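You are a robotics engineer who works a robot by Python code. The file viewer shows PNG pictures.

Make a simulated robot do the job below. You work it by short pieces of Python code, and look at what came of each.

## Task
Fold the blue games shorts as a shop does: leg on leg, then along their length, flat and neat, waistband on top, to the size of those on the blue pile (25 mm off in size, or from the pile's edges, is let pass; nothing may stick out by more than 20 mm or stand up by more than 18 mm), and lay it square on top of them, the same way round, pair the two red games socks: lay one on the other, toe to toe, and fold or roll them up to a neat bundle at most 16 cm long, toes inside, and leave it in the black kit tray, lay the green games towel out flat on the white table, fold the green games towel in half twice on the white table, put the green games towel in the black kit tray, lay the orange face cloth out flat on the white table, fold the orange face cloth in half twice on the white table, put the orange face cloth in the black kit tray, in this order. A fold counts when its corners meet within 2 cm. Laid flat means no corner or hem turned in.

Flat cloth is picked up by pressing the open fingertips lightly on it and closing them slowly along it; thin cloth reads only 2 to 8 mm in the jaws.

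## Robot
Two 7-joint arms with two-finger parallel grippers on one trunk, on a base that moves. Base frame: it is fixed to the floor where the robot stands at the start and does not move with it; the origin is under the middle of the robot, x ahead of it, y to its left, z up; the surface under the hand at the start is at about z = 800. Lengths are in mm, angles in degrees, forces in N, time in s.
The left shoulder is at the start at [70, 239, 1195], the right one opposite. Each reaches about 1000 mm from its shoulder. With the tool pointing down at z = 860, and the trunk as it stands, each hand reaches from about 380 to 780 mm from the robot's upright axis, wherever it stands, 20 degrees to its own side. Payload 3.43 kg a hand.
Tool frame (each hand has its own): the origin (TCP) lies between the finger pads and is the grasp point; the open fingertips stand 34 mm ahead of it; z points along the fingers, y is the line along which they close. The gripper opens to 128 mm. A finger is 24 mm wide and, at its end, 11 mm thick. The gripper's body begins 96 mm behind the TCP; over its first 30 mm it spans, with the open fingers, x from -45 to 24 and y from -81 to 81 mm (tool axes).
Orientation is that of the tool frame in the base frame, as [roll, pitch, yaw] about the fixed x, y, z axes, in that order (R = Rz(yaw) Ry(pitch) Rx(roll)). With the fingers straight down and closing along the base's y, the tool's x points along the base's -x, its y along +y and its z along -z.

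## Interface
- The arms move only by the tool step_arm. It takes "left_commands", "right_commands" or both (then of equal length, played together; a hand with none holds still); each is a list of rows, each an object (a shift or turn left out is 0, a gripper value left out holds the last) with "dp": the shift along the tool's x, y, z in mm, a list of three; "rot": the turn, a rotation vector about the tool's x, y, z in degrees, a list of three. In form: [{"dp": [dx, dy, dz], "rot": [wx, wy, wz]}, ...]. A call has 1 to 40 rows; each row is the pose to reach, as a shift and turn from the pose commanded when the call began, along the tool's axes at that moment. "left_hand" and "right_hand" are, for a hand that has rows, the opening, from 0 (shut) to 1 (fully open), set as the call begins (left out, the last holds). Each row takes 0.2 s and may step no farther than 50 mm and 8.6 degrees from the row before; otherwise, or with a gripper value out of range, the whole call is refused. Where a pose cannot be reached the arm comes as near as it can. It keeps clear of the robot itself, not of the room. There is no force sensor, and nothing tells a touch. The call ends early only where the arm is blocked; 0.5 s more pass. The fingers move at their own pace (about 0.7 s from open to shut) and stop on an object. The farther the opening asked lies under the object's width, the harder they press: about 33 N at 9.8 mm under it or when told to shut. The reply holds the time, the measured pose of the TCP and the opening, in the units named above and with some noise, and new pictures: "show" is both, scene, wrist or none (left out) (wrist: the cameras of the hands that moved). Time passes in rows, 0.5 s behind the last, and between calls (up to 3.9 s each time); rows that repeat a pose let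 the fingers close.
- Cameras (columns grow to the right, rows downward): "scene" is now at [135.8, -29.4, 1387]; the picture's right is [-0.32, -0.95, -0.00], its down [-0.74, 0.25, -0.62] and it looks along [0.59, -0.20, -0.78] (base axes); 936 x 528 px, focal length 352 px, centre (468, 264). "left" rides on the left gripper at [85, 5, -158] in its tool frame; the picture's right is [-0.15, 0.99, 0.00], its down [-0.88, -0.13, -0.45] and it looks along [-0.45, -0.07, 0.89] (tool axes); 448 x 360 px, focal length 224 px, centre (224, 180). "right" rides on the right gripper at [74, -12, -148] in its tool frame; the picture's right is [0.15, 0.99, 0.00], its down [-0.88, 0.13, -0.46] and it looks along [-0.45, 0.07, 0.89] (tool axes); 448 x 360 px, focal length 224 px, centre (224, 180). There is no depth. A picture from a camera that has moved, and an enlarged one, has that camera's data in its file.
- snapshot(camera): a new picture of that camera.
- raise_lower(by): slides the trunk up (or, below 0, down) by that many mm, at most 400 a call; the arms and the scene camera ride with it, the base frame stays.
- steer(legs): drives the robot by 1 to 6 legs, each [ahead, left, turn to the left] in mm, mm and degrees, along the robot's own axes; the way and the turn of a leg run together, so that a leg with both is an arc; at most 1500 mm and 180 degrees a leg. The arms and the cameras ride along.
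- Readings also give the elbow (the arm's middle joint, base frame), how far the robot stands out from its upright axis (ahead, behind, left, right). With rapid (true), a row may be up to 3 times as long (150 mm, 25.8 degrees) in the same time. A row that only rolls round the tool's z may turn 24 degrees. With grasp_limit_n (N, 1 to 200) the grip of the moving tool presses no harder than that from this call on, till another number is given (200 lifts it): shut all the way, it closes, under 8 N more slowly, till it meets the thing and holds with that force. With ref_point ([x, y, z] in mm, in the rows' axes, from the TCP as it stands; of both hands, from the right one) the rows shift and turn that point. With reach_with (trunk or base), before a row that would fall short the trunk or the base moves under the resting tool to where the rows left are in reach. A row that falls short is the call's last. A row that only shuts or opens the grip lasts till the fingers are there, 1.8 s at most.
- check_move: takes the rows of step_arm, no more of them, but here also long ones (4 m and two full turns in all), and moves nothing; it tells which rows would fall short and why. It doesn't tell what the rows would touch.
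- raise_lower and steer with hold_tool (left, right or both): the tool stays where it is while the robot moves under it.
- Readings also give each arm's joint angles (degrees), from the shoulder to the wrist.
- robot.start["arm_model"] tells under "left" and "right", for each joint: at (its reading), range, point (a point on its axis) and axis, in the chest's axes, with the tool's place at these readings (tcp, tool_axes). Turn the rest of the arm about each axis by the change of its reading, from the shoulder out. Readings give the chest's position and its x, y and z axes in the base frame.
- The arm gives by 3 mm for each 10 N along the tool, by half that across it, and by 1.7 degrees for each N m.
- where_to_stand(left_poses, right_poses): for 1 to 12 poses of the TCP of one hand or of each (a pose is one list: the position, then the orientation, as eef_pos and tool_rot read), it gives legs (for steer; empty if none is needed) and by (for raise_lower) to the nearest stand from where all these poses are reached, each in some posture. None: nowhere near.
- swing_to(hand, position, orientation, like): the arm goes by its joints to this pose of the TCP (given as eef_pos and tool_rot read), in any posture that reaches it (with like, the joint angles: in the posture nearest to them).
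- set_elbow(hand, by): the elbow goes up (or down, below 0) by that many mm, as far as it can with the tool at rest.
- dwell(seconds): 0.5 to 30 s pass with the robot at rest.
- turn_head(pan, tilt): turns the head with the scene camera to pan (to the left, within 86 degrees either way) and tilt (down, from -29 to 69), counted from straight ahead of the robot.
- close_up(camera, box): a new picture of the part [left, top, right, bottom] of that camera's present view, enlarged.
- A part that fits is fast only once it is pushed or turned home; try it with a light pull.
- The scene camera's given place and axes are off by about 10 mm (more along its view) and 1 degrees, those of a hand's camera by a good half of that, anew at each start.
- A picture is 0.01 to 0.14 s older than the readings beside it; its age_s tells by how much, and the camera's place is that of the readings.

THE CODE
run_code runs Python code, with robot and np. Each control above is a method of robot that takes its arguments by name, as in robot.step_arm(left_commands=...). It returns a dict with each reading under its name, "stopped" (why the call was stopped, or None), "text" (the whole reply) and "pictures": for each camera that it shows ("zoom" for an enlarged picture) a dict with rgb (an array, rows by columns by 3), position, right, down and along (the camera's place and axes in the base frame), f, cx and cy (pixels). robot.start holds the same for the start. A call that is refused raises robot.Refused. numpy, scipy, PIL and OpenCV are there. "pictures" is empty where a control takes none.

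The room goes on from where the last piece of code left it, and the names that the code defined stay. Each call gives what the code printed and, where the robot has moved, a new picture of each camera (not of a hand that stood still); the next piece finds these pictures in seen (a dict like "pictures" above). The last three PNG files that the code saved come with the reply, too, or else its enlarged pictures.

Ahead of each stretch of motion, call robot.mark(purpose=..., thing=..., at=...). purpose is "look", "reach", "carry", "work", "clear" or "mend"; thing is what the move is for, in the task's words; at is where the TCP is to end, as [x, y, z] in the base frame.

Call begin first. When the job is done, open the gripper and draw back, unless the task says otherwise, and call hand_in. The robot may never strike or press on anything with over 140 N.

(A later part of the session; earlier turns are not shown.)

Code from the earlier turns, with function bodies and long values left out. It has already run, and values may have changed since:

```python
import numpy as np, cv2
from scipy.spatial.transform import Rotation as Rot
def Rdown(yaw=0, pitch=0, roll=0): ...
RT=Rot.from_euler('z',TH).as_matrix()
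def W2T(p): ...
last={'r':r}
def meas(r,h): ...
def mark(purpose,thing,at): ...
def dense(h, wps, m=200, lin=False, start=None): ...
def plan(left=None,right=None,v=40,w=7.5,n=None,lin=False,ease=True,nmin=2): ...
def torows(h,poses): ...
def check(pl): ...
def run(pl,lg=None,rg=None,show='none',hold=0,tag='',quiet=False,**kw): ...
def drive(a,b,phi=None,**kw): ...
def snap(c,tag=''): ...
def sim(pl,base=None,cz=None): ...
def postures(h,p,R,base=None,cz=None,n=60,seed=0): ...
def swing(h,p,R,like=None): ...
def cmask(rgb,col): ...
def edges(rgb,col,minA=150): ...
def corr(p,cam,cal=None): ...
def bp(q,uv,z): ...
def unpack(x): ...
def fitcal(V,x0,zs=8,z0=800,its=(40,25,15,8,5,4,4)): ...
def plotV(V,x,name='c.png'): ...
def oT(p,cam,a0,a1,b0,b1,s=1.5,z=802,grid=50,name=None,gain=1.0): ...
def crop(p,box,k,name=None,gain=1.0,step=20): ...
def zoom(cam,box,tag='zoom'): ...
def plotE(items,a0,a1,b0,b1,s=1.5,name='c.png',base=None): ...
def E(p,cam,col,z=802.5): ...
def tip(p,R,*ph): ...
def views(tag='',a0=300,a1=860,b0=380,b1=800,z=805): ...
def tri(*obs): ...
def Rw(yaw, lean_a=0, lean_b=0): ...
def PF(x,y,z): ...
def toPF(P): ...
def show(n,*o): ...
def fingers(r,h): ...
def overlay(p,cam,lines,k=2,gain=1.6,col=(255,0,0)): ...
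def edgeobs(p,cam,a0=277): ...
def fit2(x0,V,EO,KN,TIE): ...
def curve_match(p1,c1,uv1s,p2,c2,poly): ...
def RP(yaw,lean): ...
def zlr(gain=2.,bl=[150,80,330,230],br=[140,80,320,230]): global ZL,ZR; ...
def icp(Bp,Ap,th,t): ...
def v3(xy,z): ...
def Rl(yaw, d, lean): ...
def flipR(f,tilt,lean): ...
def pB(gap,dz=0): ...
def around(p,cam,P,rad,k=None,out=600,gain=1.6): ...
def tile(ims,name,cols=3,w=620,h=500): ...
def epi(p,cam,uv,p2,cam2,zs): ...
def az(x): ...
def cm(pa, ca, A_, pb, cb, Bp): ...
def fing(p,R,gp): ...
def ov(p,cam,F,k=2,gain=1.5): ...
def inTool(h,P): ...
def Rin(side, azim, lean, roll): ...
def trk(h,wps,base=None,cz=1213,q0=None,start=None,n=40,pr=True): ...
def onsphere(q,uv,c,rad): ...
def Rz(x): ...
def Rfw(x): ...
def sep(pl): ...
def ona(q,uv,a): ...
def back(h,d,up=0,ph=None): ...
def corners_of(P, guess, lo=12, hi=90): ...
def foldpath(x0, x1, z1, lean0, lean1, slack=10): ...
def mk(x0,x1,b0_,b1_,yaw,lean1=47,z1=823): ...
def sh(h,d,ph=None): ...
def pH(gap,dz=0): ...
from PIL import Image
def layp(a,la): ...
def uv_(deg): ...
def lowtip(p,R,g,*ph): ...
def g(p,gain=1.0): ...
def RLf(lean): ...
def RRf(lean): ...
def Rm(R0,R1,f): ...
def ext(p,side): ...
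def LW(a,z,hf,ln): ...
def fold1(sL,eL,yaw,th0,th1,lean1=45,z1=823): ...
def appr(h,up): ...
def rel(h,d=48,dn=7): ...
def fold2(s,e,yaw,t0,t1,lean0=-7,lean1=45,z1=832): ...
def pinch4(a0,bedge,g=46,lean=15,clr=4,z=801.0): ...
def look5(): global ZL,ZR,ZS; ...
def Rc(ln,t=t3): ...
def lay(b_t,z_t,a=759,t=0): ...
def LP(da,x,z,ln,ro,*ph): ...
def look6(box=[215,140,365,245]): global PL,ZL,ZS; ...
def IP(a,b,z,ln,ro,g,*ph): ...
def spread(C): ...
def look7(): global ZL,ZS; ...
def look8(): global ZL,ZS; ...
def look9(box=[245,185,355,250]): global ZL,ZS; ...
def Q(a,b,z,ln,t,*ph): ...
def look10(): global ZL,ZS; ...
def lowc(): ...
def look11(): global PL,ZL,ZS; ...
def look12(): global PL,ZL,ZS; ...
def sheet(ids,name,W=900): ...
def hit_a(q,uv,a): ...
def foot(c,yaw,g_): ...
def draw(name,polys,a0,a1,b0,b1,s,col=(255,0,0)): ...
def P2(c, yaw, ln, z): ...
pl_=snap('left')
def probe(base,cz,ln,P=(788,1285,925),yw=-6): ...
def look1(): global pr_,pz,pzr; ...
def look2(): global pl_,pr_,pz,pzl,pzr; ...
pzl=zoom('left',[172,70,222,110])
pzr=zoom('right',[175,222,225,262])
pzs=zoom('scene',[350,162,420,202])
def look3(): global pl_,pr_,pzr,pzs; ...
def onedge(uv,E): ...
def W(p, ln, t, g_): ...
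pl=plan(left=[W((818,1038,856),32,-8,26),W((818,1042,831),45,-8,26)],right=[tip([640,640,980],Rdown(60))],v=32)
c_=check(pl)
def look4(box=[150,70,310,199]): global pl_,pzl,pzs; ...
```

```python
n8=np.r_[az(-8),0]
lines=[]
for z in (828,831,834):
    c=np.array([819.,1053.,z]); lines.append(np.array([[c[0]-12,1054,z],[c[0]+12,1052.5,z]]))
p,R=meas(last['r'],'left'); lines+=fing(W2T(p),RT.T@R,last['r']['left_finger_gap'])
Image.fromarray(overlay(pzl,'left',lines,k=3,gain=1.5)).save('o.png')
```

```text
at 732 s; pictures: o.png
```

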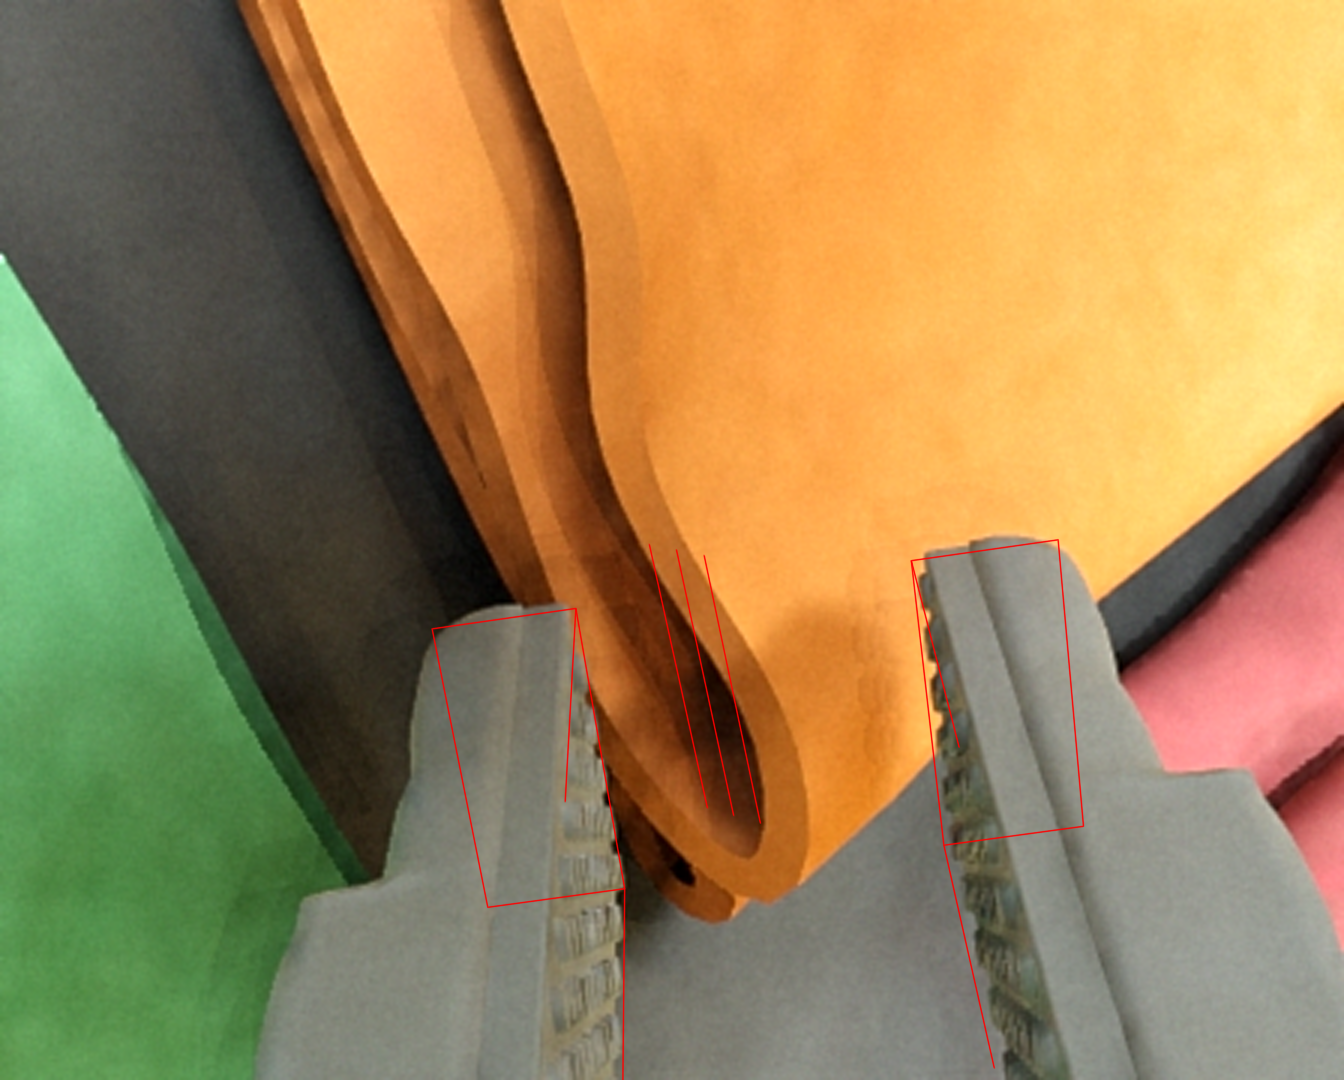

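```python
def W2(p,g_,tilt=-12,ln=45,t=-8):
    R=Rot.from_rotvec(np.radians(tilt)*np.r_[az(90+t),0]).as_matrix()@Rl(t,az(90+t),ln); return tip(np.array(p,float)+g_/2*R[:,1],R)
mark('mend','orange face cloth',W2((821,1068,832),26)[0])
pl={'left':[W2((819.5,1044,830.5),26,-6),W2((820.5,1047,829.8),26),W2((820.5,1052,829.5),26),W2((820.5,1058,829.8),26),W2((821,1064,831),26),W2((821,1068,832),26)]}
c_=check(pl)
if 'every row' in c_['text']:
    run(pl); look4([170,110,280,198])
```

```text
every row is in reach
left T [ 812.  1053.4  864.7] err [-0.1 -0.9  0.2] rot err 0.2 gap 25.4 q [  85.    6. -112.   62.   64. -102.   64.] elbow [ 584.  1160.6 1156. ]
right T [ 640.4  639.9 1013. ] err [ 0.4 -0.1 -1. ] rot err 0.2 gap 128.0 q [ 90.  43. -83.  99.  91. -97. -13.] elbow [ 385.4  416.7 1210. ]
t 733.8 base [ 57.7 975.4  -8.2] chest z 1206.4 stopped None
at 734 s; pictures: scene, left, z.png, h.png
```

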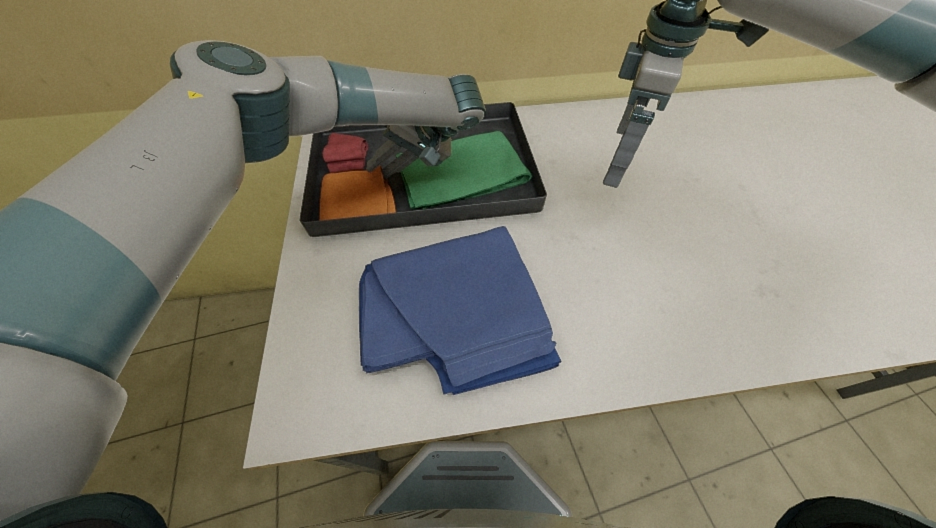

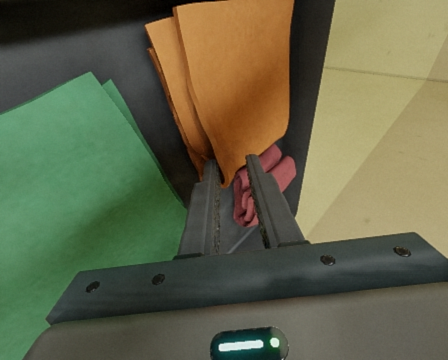

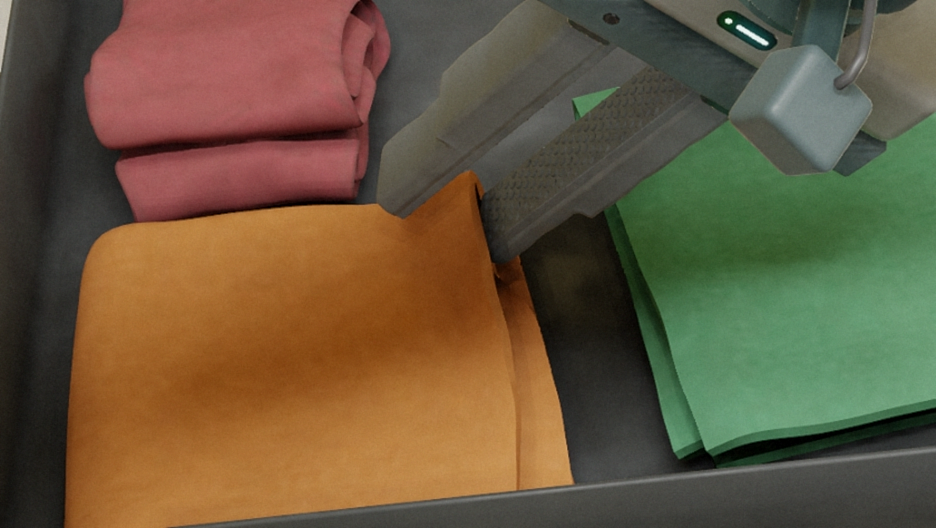

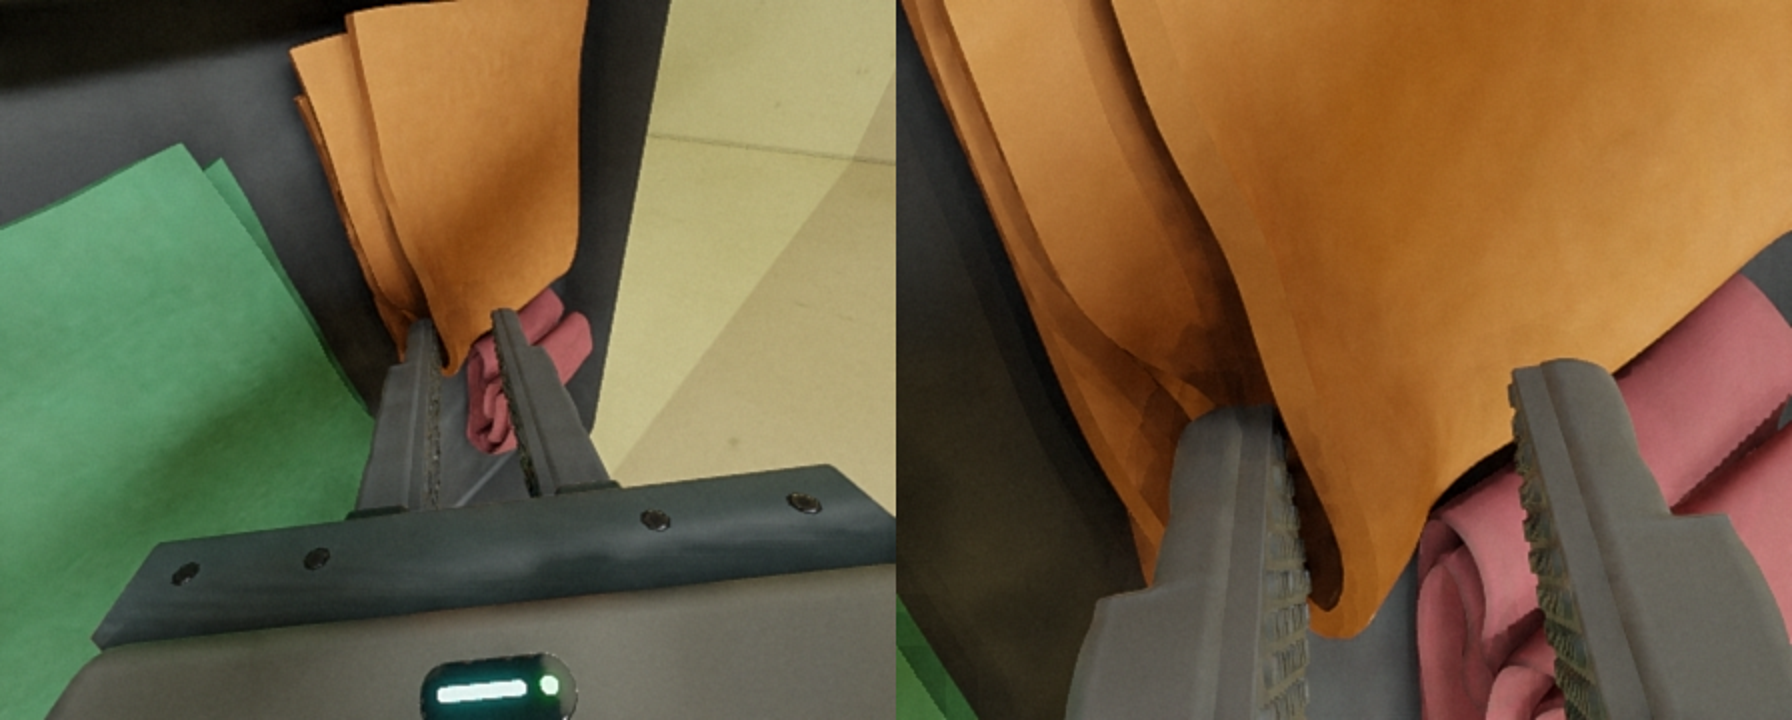

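```python
pl={'left':[W2((821,1069,835),26),W2((821,1070,838),26)]}
run(pl); look4([170,110,280,198])
```

```text
left T [ 811.8 1055.3  870.2] err [-0.3 -1.  -0.3] rot err 0.3 gap 25.4 q [  85.    7. -112.   63.   64. -102.   64.] elbow [ 583.7 1163.8 1159. ]
right T [ 640.5  639.8 1013.1] err [ 0.5 -0.2 -0.9] rot err 0.2 gap 128.0 q [ 90.  43. -83.  99.  91. -97. -13.] elbow [ 385.4  416.7 1210. ]
t 734.6 base [ 57.7 975.4  -8.2] chest z 1206.4 stopped None
at 735 s; pictures: scene, left, z.png, h.png
```

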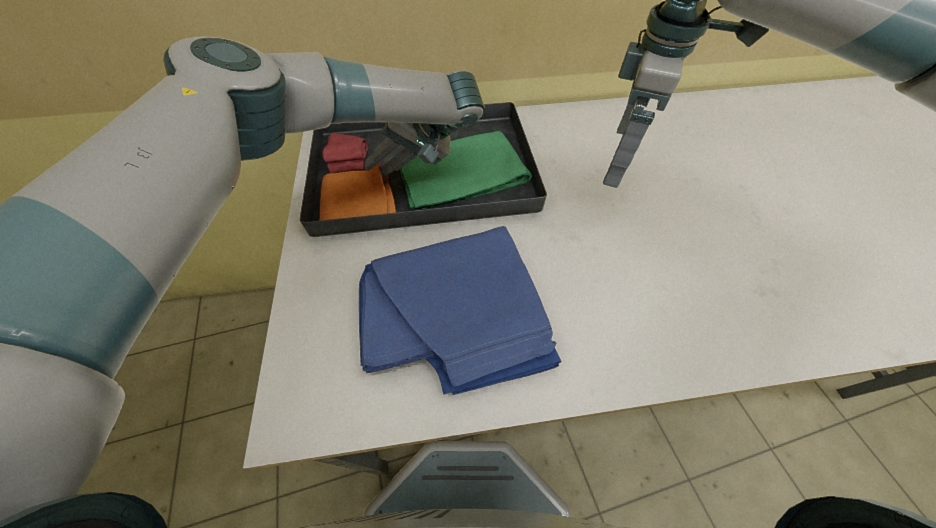

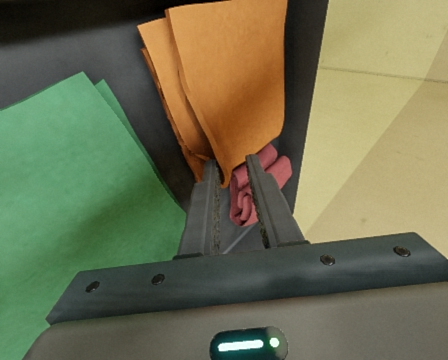

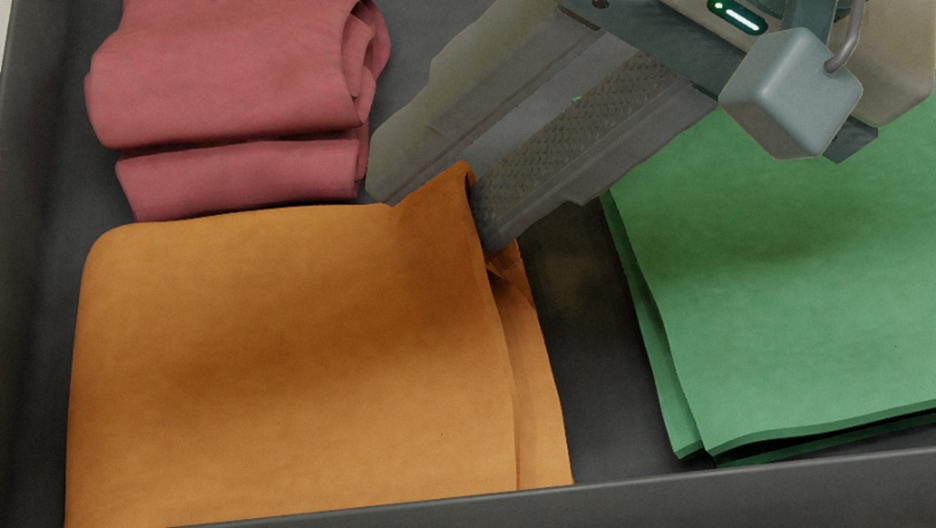

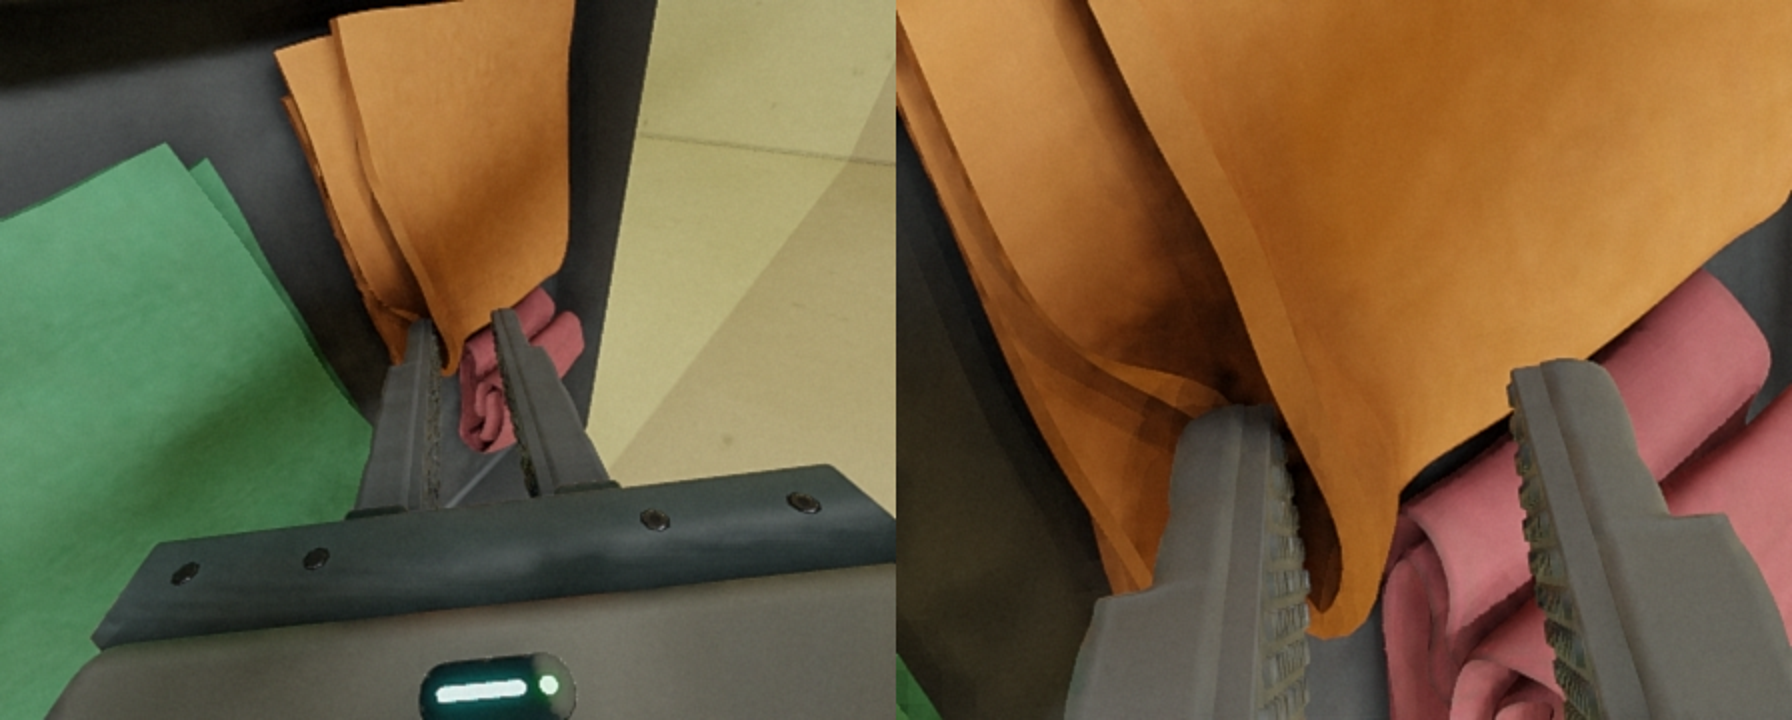

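```python
p,R=meas(last['r'],'left'); p=W2T(p); R=RT.T@R
pz6=zoom('scene',[365,155,400,190]); crop(pz6,[200,0,736,528],2,'z.png',gain=1.5,step=40)
for s_,l_ in (((468,163),(217,318)),((473,178),(207,305)),((480,235),(203,215))):
    X,e=tri((pzs,'scene',s_),(pzl,'left',l_)); print(X,round(e,1),'tool',R.T@(X-p))
Image.fromarray(overlay(pz6,'scene',fing(p,R,25.4),k=1,gain=1.5)).save('o.png')
```

```text
[ 837.4 1067.3  843.9] 0.5 tool [-17.8 -10.9  32.6]
[ 832.9 1066.1  841.9] 0.0 tool [-13.2 -12.9  32. ]
[ 801.6 1063.3  846.6] 1.3 tool [ 15.8 -10.1  19.3]
at 735 s; pictures: z.png, o.png
```

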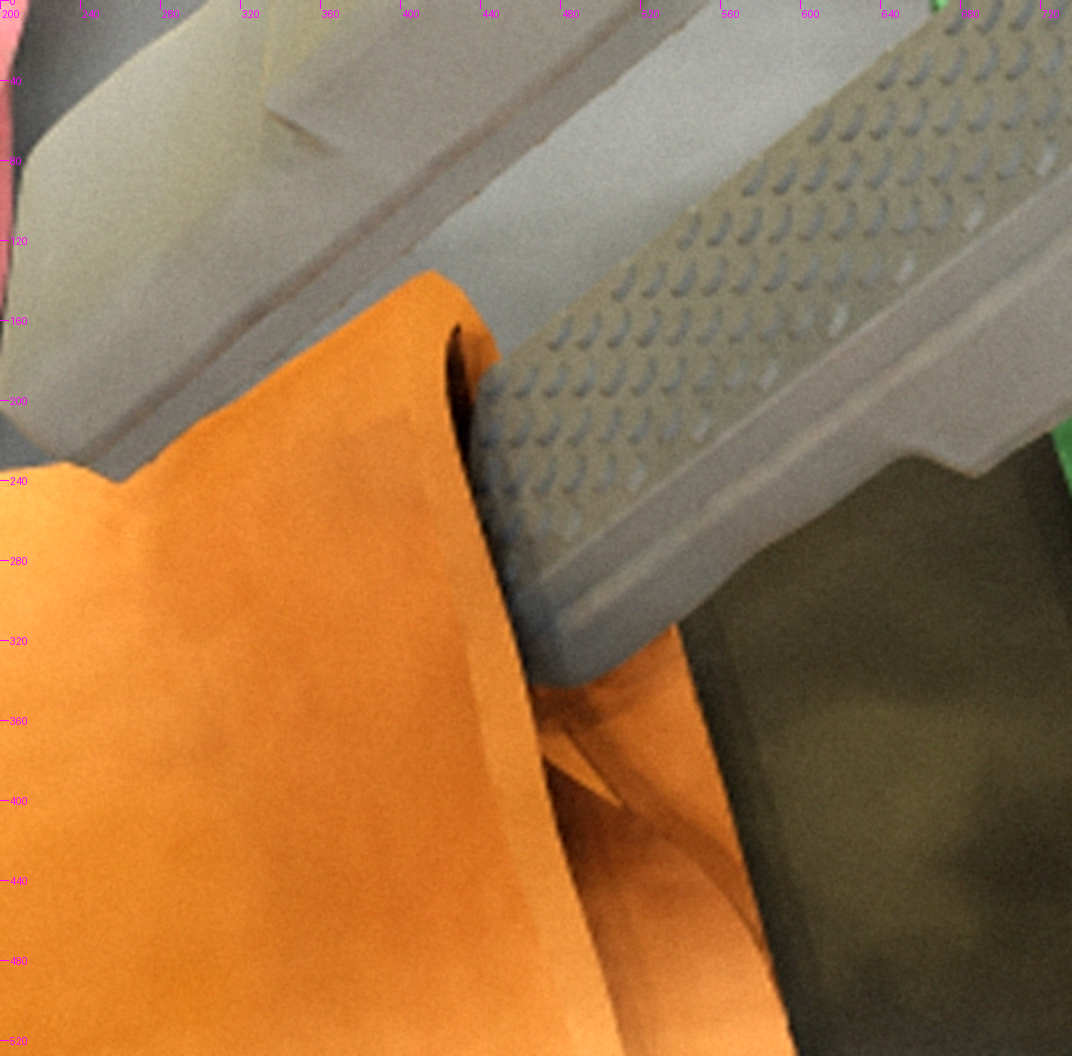

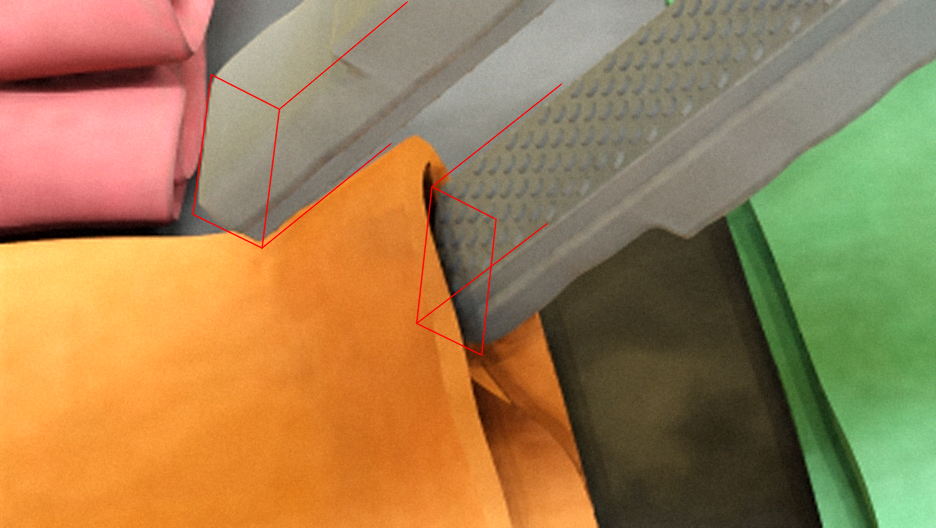

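```python
mark('mend','orange face cloth',W2((828,1063,861),4)[0])
gs=np.linspace(25.4,4,8)[1:]
run({'left':[W2((821,1070,838),g_) for g_ in gs]},lg=0,grasp_limit_n=10,hold=1)
gp=last['r']['left_finger_gap']
if 1.5<gp<9:
    pl=plan(left=[W2((823,1065,851),4),W2((828,1063,861),4)],n=5)
    run(pl)
look4([115,0,255,113])
oT(pzl,'left',670,770,1010,1130,s=6,z=822,grid=10,name='o1.png',gain=1.3)
```

```text
left T [ 812.3 1047.7  862.8] err [-0.3 -0.6 -0.1] rot err 0.5 gap 3.0 q [  85.    5. -113.   61.   65. -101.   64.] elbow [ 582.3 1152.2 1157. ]
right T [ 640.5  639.8 1013.1] err [ 0.5 -0.2 -0.9] rot err 0.2 gap 128.0 q [ 90.  43. -83.  99.  91. -97. -13.] elbow [ 385.   417.6 1210. ]
t 736.4 base [ 57.7 975.4  -8.2] chest z 1205.9 stopped None
left T [ 819.4 1040.4  886.2] err [-0.2 -1.   0.3] rot err 0.5 gap 3.0 q [  87.    4. -112.   59.   66. -102.   62.] elbow [ 582.9 1145.9 1168. ]
right T [ 640.5  639.8 1013. ] err [ 0.5 -0.2 -1. ] rot err 0.2 gap 128.0 q [ 90.  43. -83.  99.  91. -97. -13.] elbow [ 385.   417.6 1210. ]
t 737.8 base [ 57.7 975.4  -8.2] chest z 1205.8 stopped None
at 738 s; pictures: scene, left, z.png, h.png, o1.png
```

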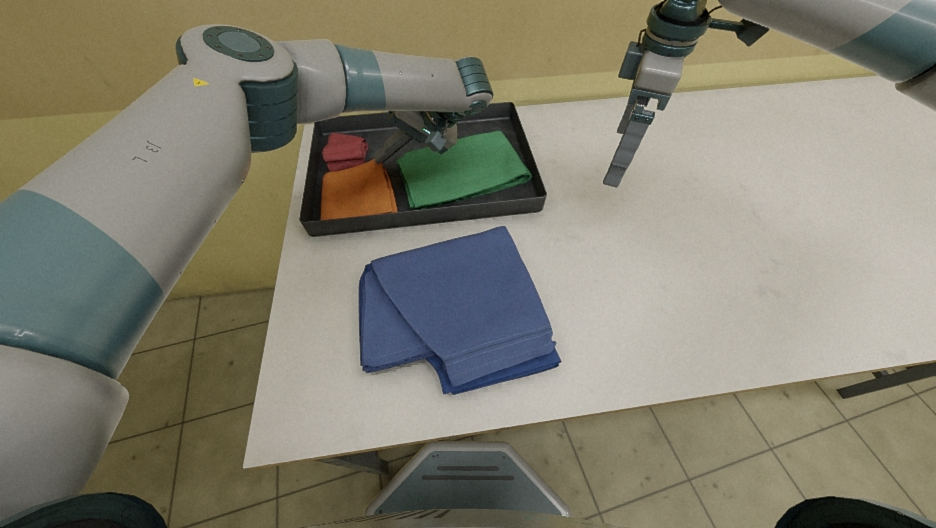

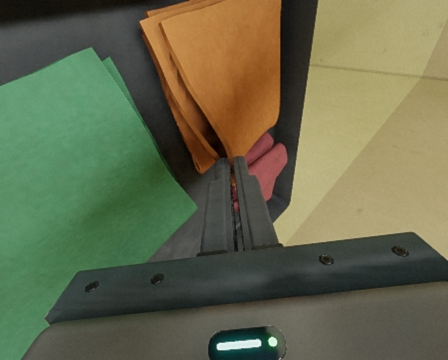

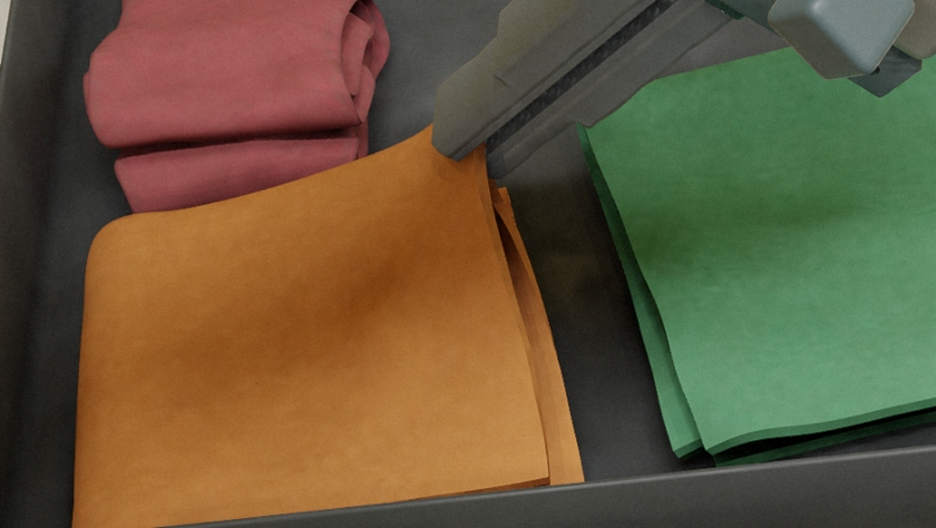

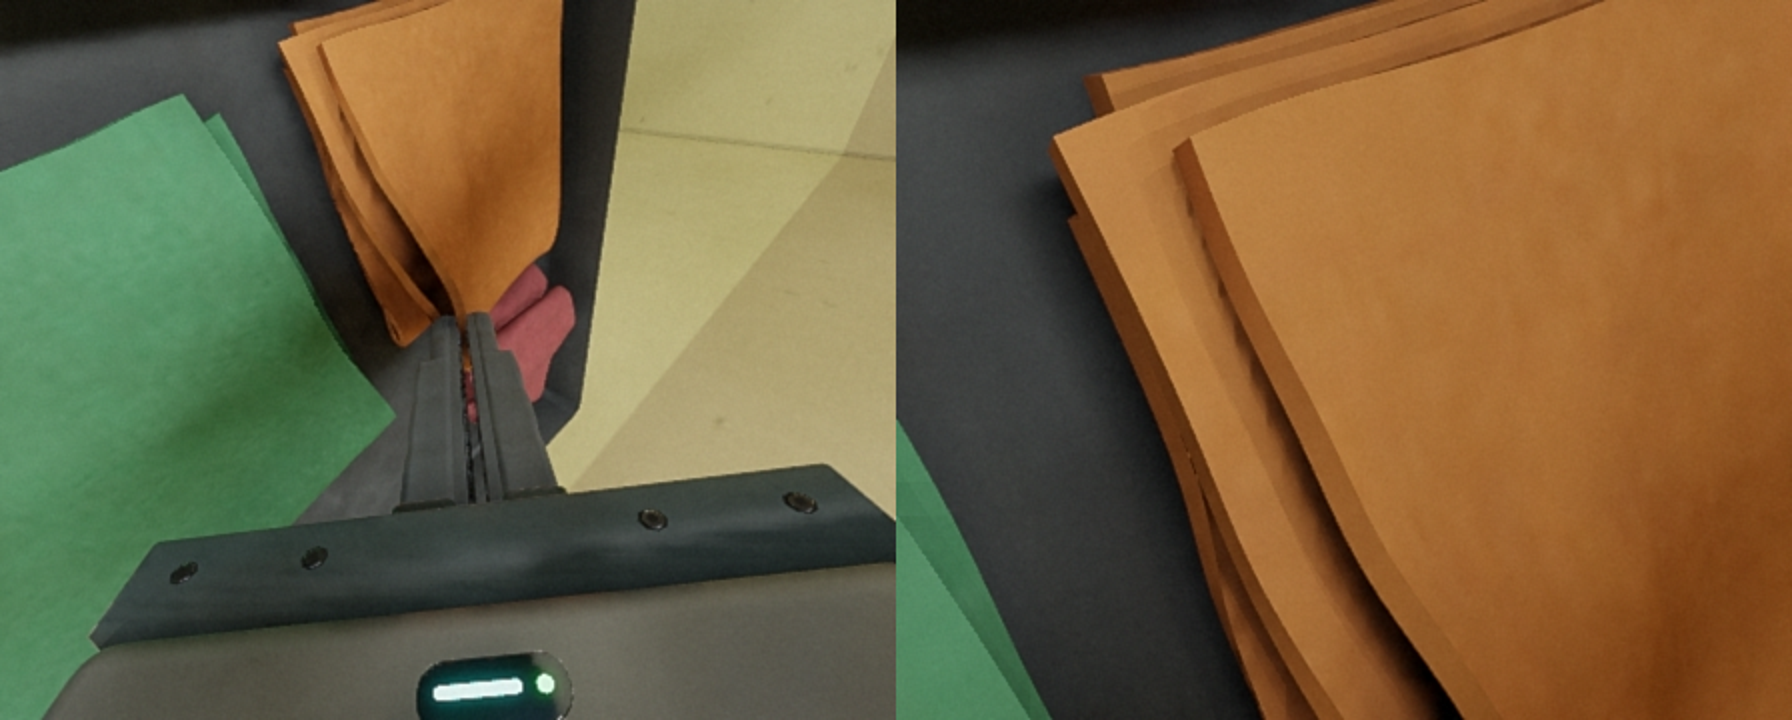

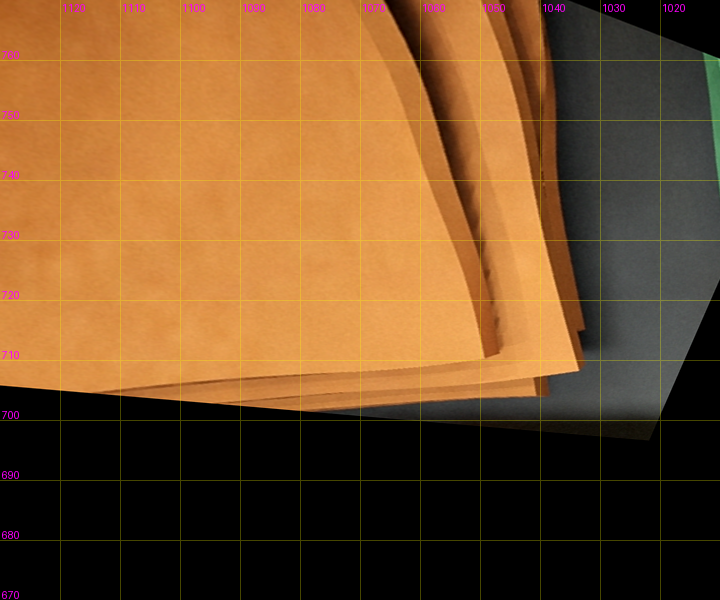

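```python
def corners(p,uvs,zs):
    q=corr(p,'left'); C=np.array([bp(q,uv,z)[:2] for uv,z in zip(uvs,zs)]); print(C); print(np.round(np.linalg.norm(C[:,None]-C[None],axis=2),1)); return C
C=corners(pzl,[(102,37),(87,110),(79.5,68),(147.5,69)],[810.5,811,819,827])
mark('mend','orange face cloth',W2((832,1061,843),4)[0])
pl=plan(left=[W2((832,1061,843),4)],n=4)
run(pl); look4([115,0,255,113])
oT(pzl,'left',670,770,1010,1130,s=6,z=822,grid=10,name='o1.png',gain=1.3)
```

```text
[[ 704.5 1047.4]
 [ 716.4 1038.9]
 [ 708.5 1035.4]
 [ 710.1 1046.1]]
[[ 0.  14.7 12.6  5.8]
 [14.7  0.   8.7  9.6]
 [12.6  8.7  0.  10.8]
 [ 5.8  9.6 10.8  0. ]]
left T [ 823.2 1039.2  868.4] err [-0.4 -0.1  0.5] rot err 0.1 gap 3.0 q [  85.    4. -112.   57.   65. -101.   62.] elbow [ 580.9 1140.6 1156. ]
right T [ 640.4  639.9 1013.1] err [ 0.4 -0.1 -0.9] rot err 0.2 gap 128.0 q [ 90.  43. -83.  99.  91. -97. -13.] elbow [ 385.   417.6 1210. ]
t 739.3 base [ 57.7 975.4  -8.2] chest z 1205.9 stopped None
at 739 s; pictures: scene, left, z.png, h.png, o1.png
```

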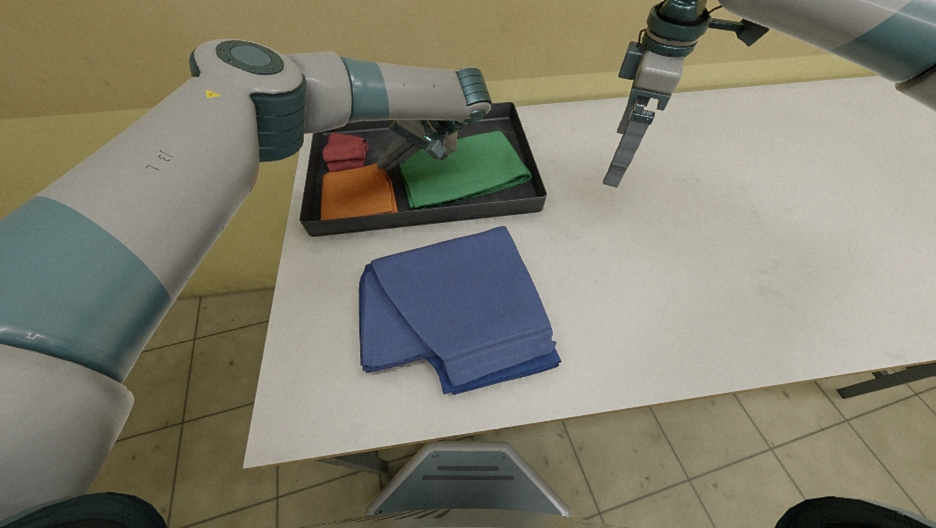

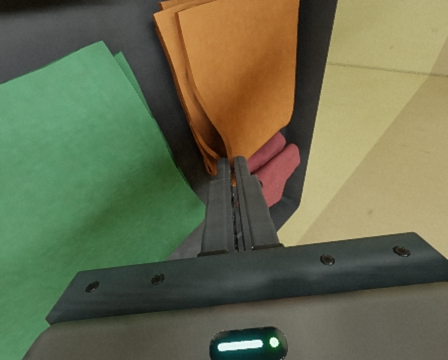

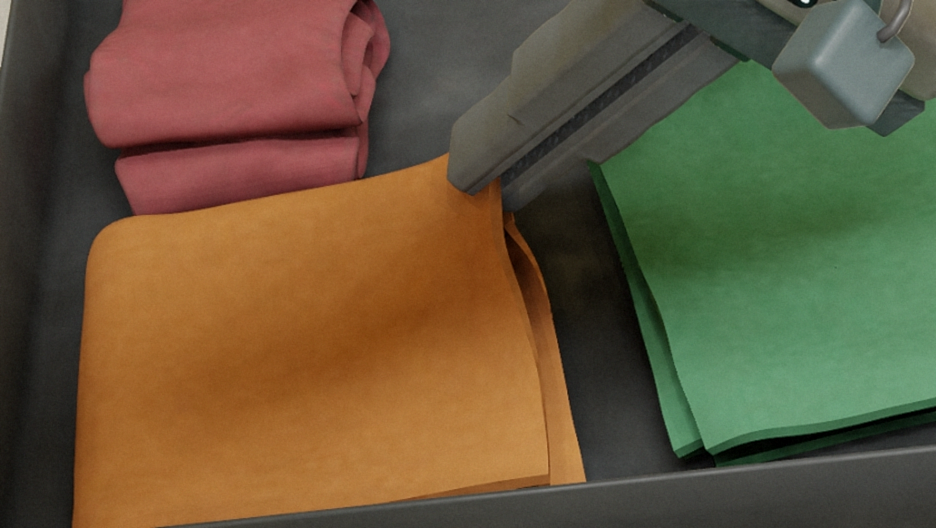

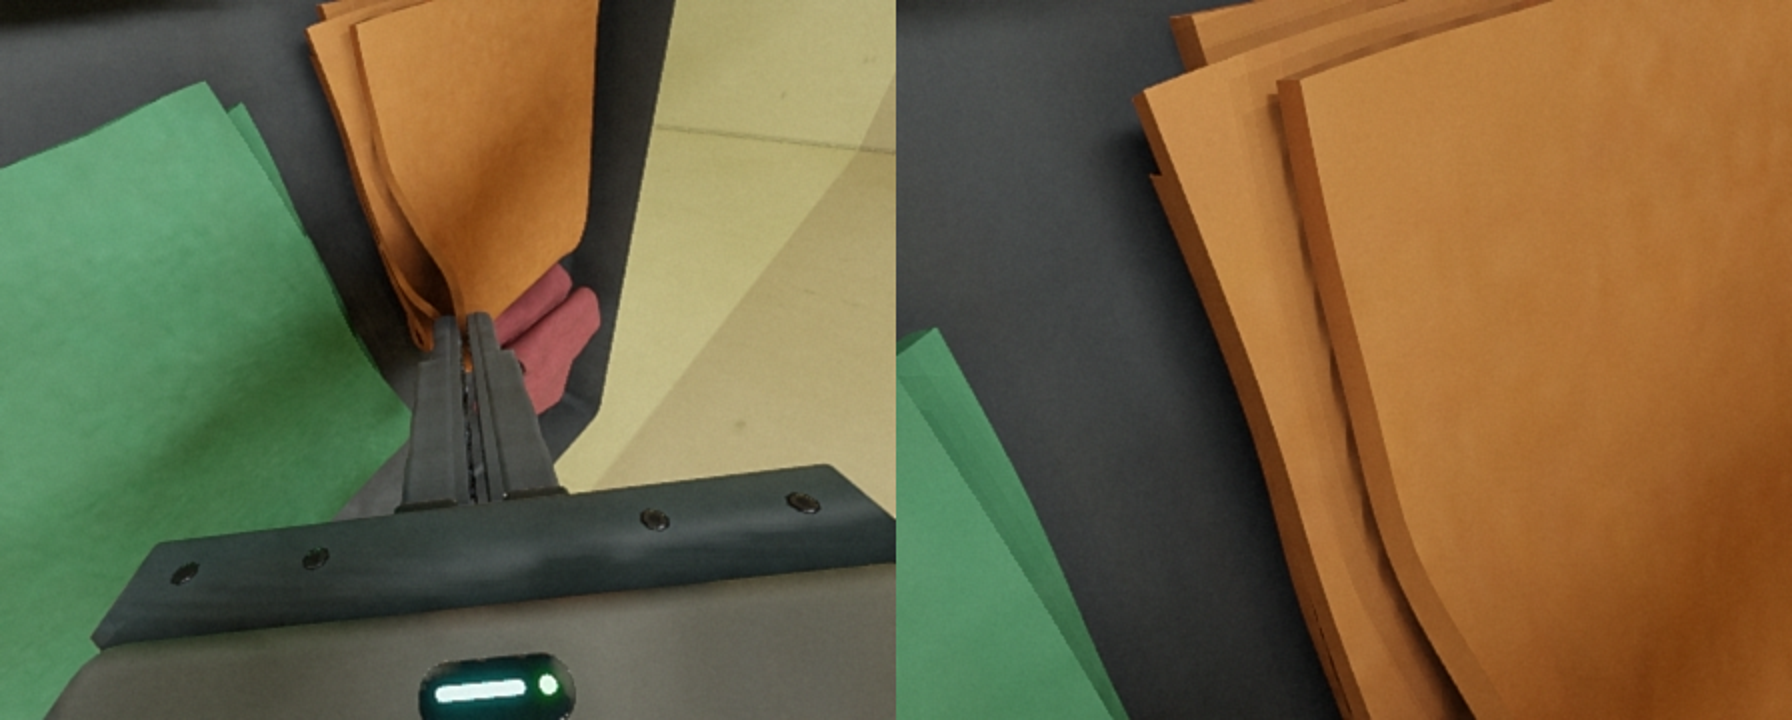

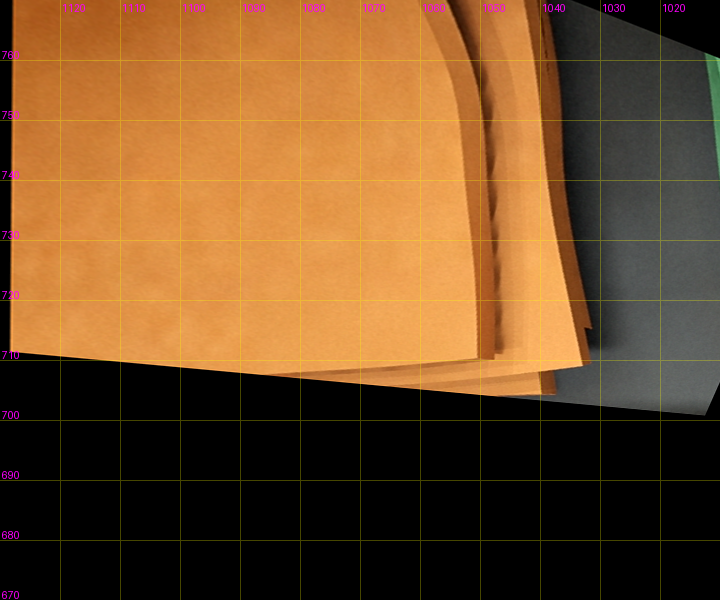

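```python
mark('clear','orange face cloth',Q(770,1075,930,5,0)[0])
run({'left':[W2((832,1061,842.5),12),W2((832,1059,842),18),W2((831.5,1051,843),18),W2((830,1040,850),18),W2((826,1033,868),18)]},lg=18,grasp_limit_n=40,quiet=True)
pl=plan(left=[Q(800,1050,905,28,-5),Q(772,1075,930,5,0)],v=30)
c_=check(pl)
if 'every row' in c_['text']:
    run(pl,lg=128)
    pl_=snap('left'); pzs=zoom('scene',[300,110,560,257]); Image.fromarray(pzs['rgb']).save('z.png')
    oT(pl_,'left',660,900,1000,1240,s=3.5,z=822,grid=20,name='ol.png',gain=1.3)
    pzl=zoom('left',[165,55,235,111]); crop(pzl,[0,0,448,360],2,'a.png',gain=1.2,step=40)
```

```text
every row is in reach
left T [ 771.7 1072.3  963.9] err [-0.3  0.2  0. ] rot err 0.2 gap 127.7 q [ 90.  29. -90.  81.  87. -94.  60.] elbow [ 570.2 1328.6 1205. ]
right T [ 640.6  640.6 1013.2] err [ 0.6  0.6 -0.8] rot err 0.2 gap 128.0 q [ 90.  43. -83.  99.  91. -97. -13.] elbow [ 385.   417.6 1210. ]
t 743.4 base [ 57.7 975.4  -8.2] chest z 1205.8 stopped None
at 743 s; pictures: scene, left, z.png, ol.png, a.png
```

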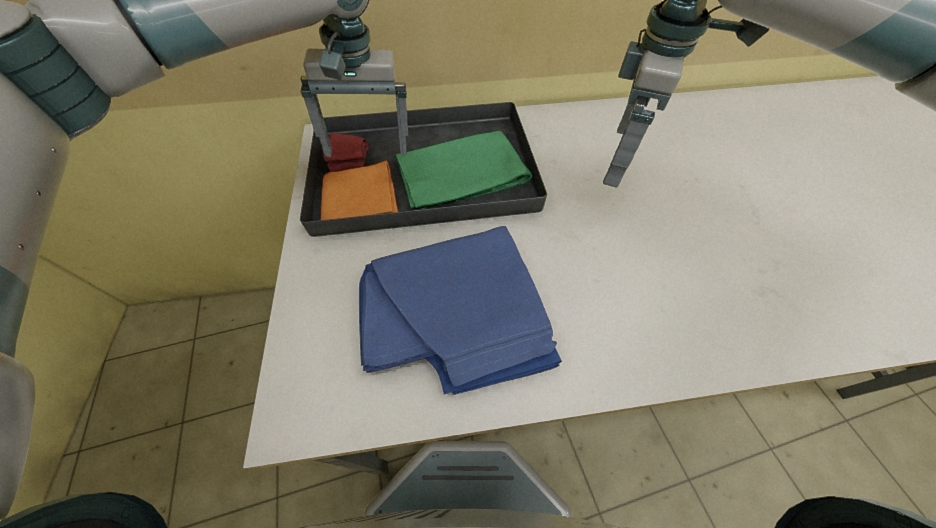

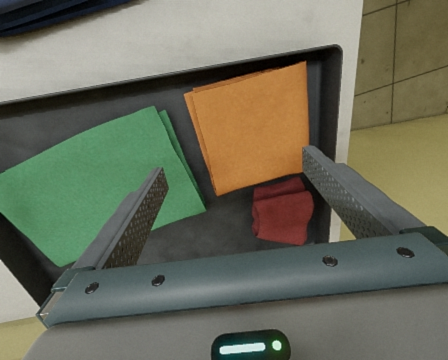

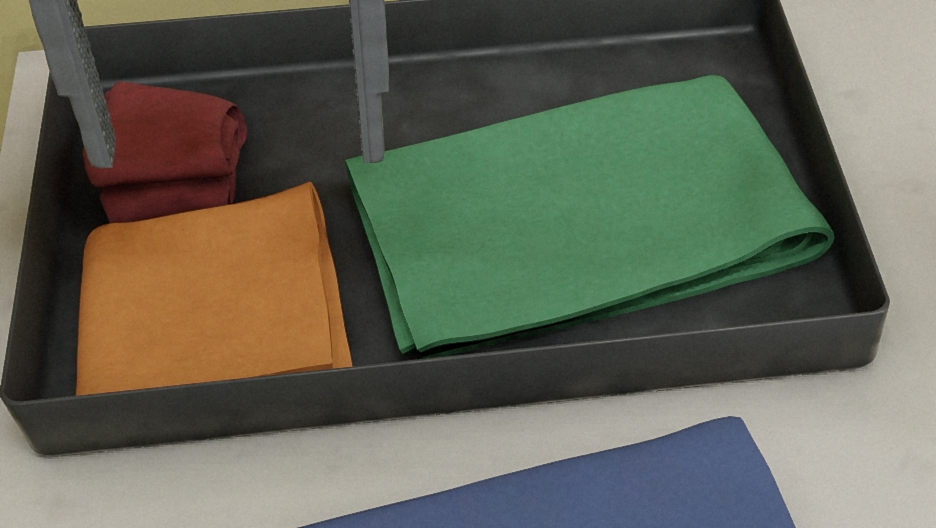

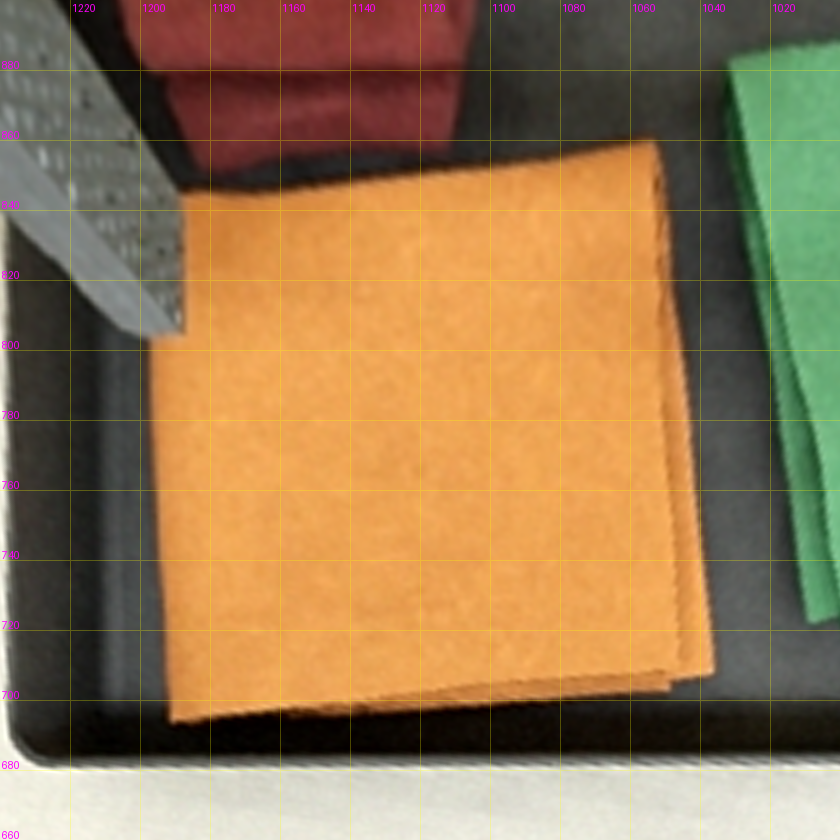

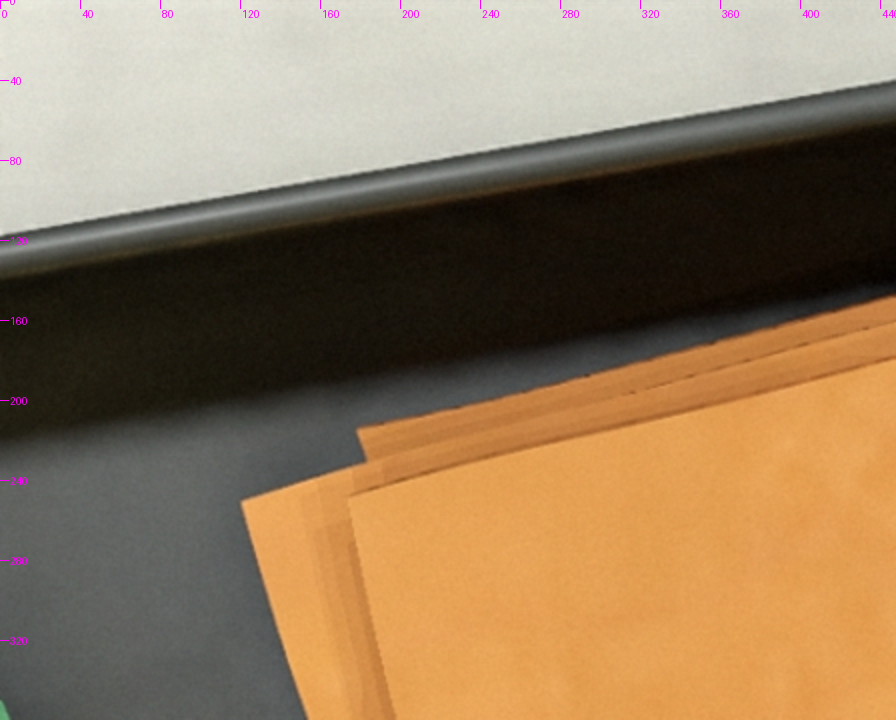

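```python
q=corr(pzl,'left')
C=np.array([bp(q,(179,214),810.5)[:2],[715.5,1039.5],bp(q,(120.5,250.5),819)[:2],bp(q,(174,247.5),827)[:2]]); print(C); print(np.round(np.linalg.norm(C[:,None]-C[None],axis=2),1))
pzt=zoom('left',[125,85,195,141]); oT(pzt,'left',690,780,960,1050,s=8,z=822,grid=10,name='o1.png',gain=1.3)
mark('clear','orange face cloth',Q(620,1250,1000,0,0)[0])
pl=plan(left=[Q(720,1140,985,2,0),Q(620,1250,1000,0,0)],v=40)
c_=check(pl); sim(pl)
if 'every row' in c_['text']:
    run(pl,lg=128)
    pzs=zoom('scene',[285,90,585,259]); Image.fromarray(pzs['rgb']).save('z.png')
    pzp=zoom('scene',[305,215,625,405]); Image.fromarray(pzp['rgb']).save('p.png')
```

```text
[[ 704.1 1048.7]
 [ 715.5 1039.5]
 [ 708.3 1036.4]
 [ 708.8 1047.2]]
[[ 0.  14.6 13.   4.9]
 [14.6  0.   7.8 10.2]
 [13.   7.8  0.  10.8]
 [ 4.9 10.2 10.8  0. ]]
every row is in reach
left ik err 0.1 q end [ 94.  62. -85. 116.  96. -97.  62.]
clear [309.7 367. ]
left T [ 620.6 1249.4 1033.8] err [ 0.6 -0.6 -0.2] rot err 0.2 gap 127.7 q [ 93.  62. -84. 117.  95. -98.  64.] elbow [ 437.5 1532.2 1225. ]
right T [ 640.8  641.1 1013.3] err [ 0.8  1.1 -0.7] rot err 0.2 gap 128.0 q [ 90.  43. -83.  98.  91. -97. -13.] elbow [ 385.   417.6 1210. ]
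t 745.7 base [ 57.7 975.4  -8.2] chest z 1207.3 stopped None
at 746 s; pictures: scene, left, o1.png, z.png, p.png
```

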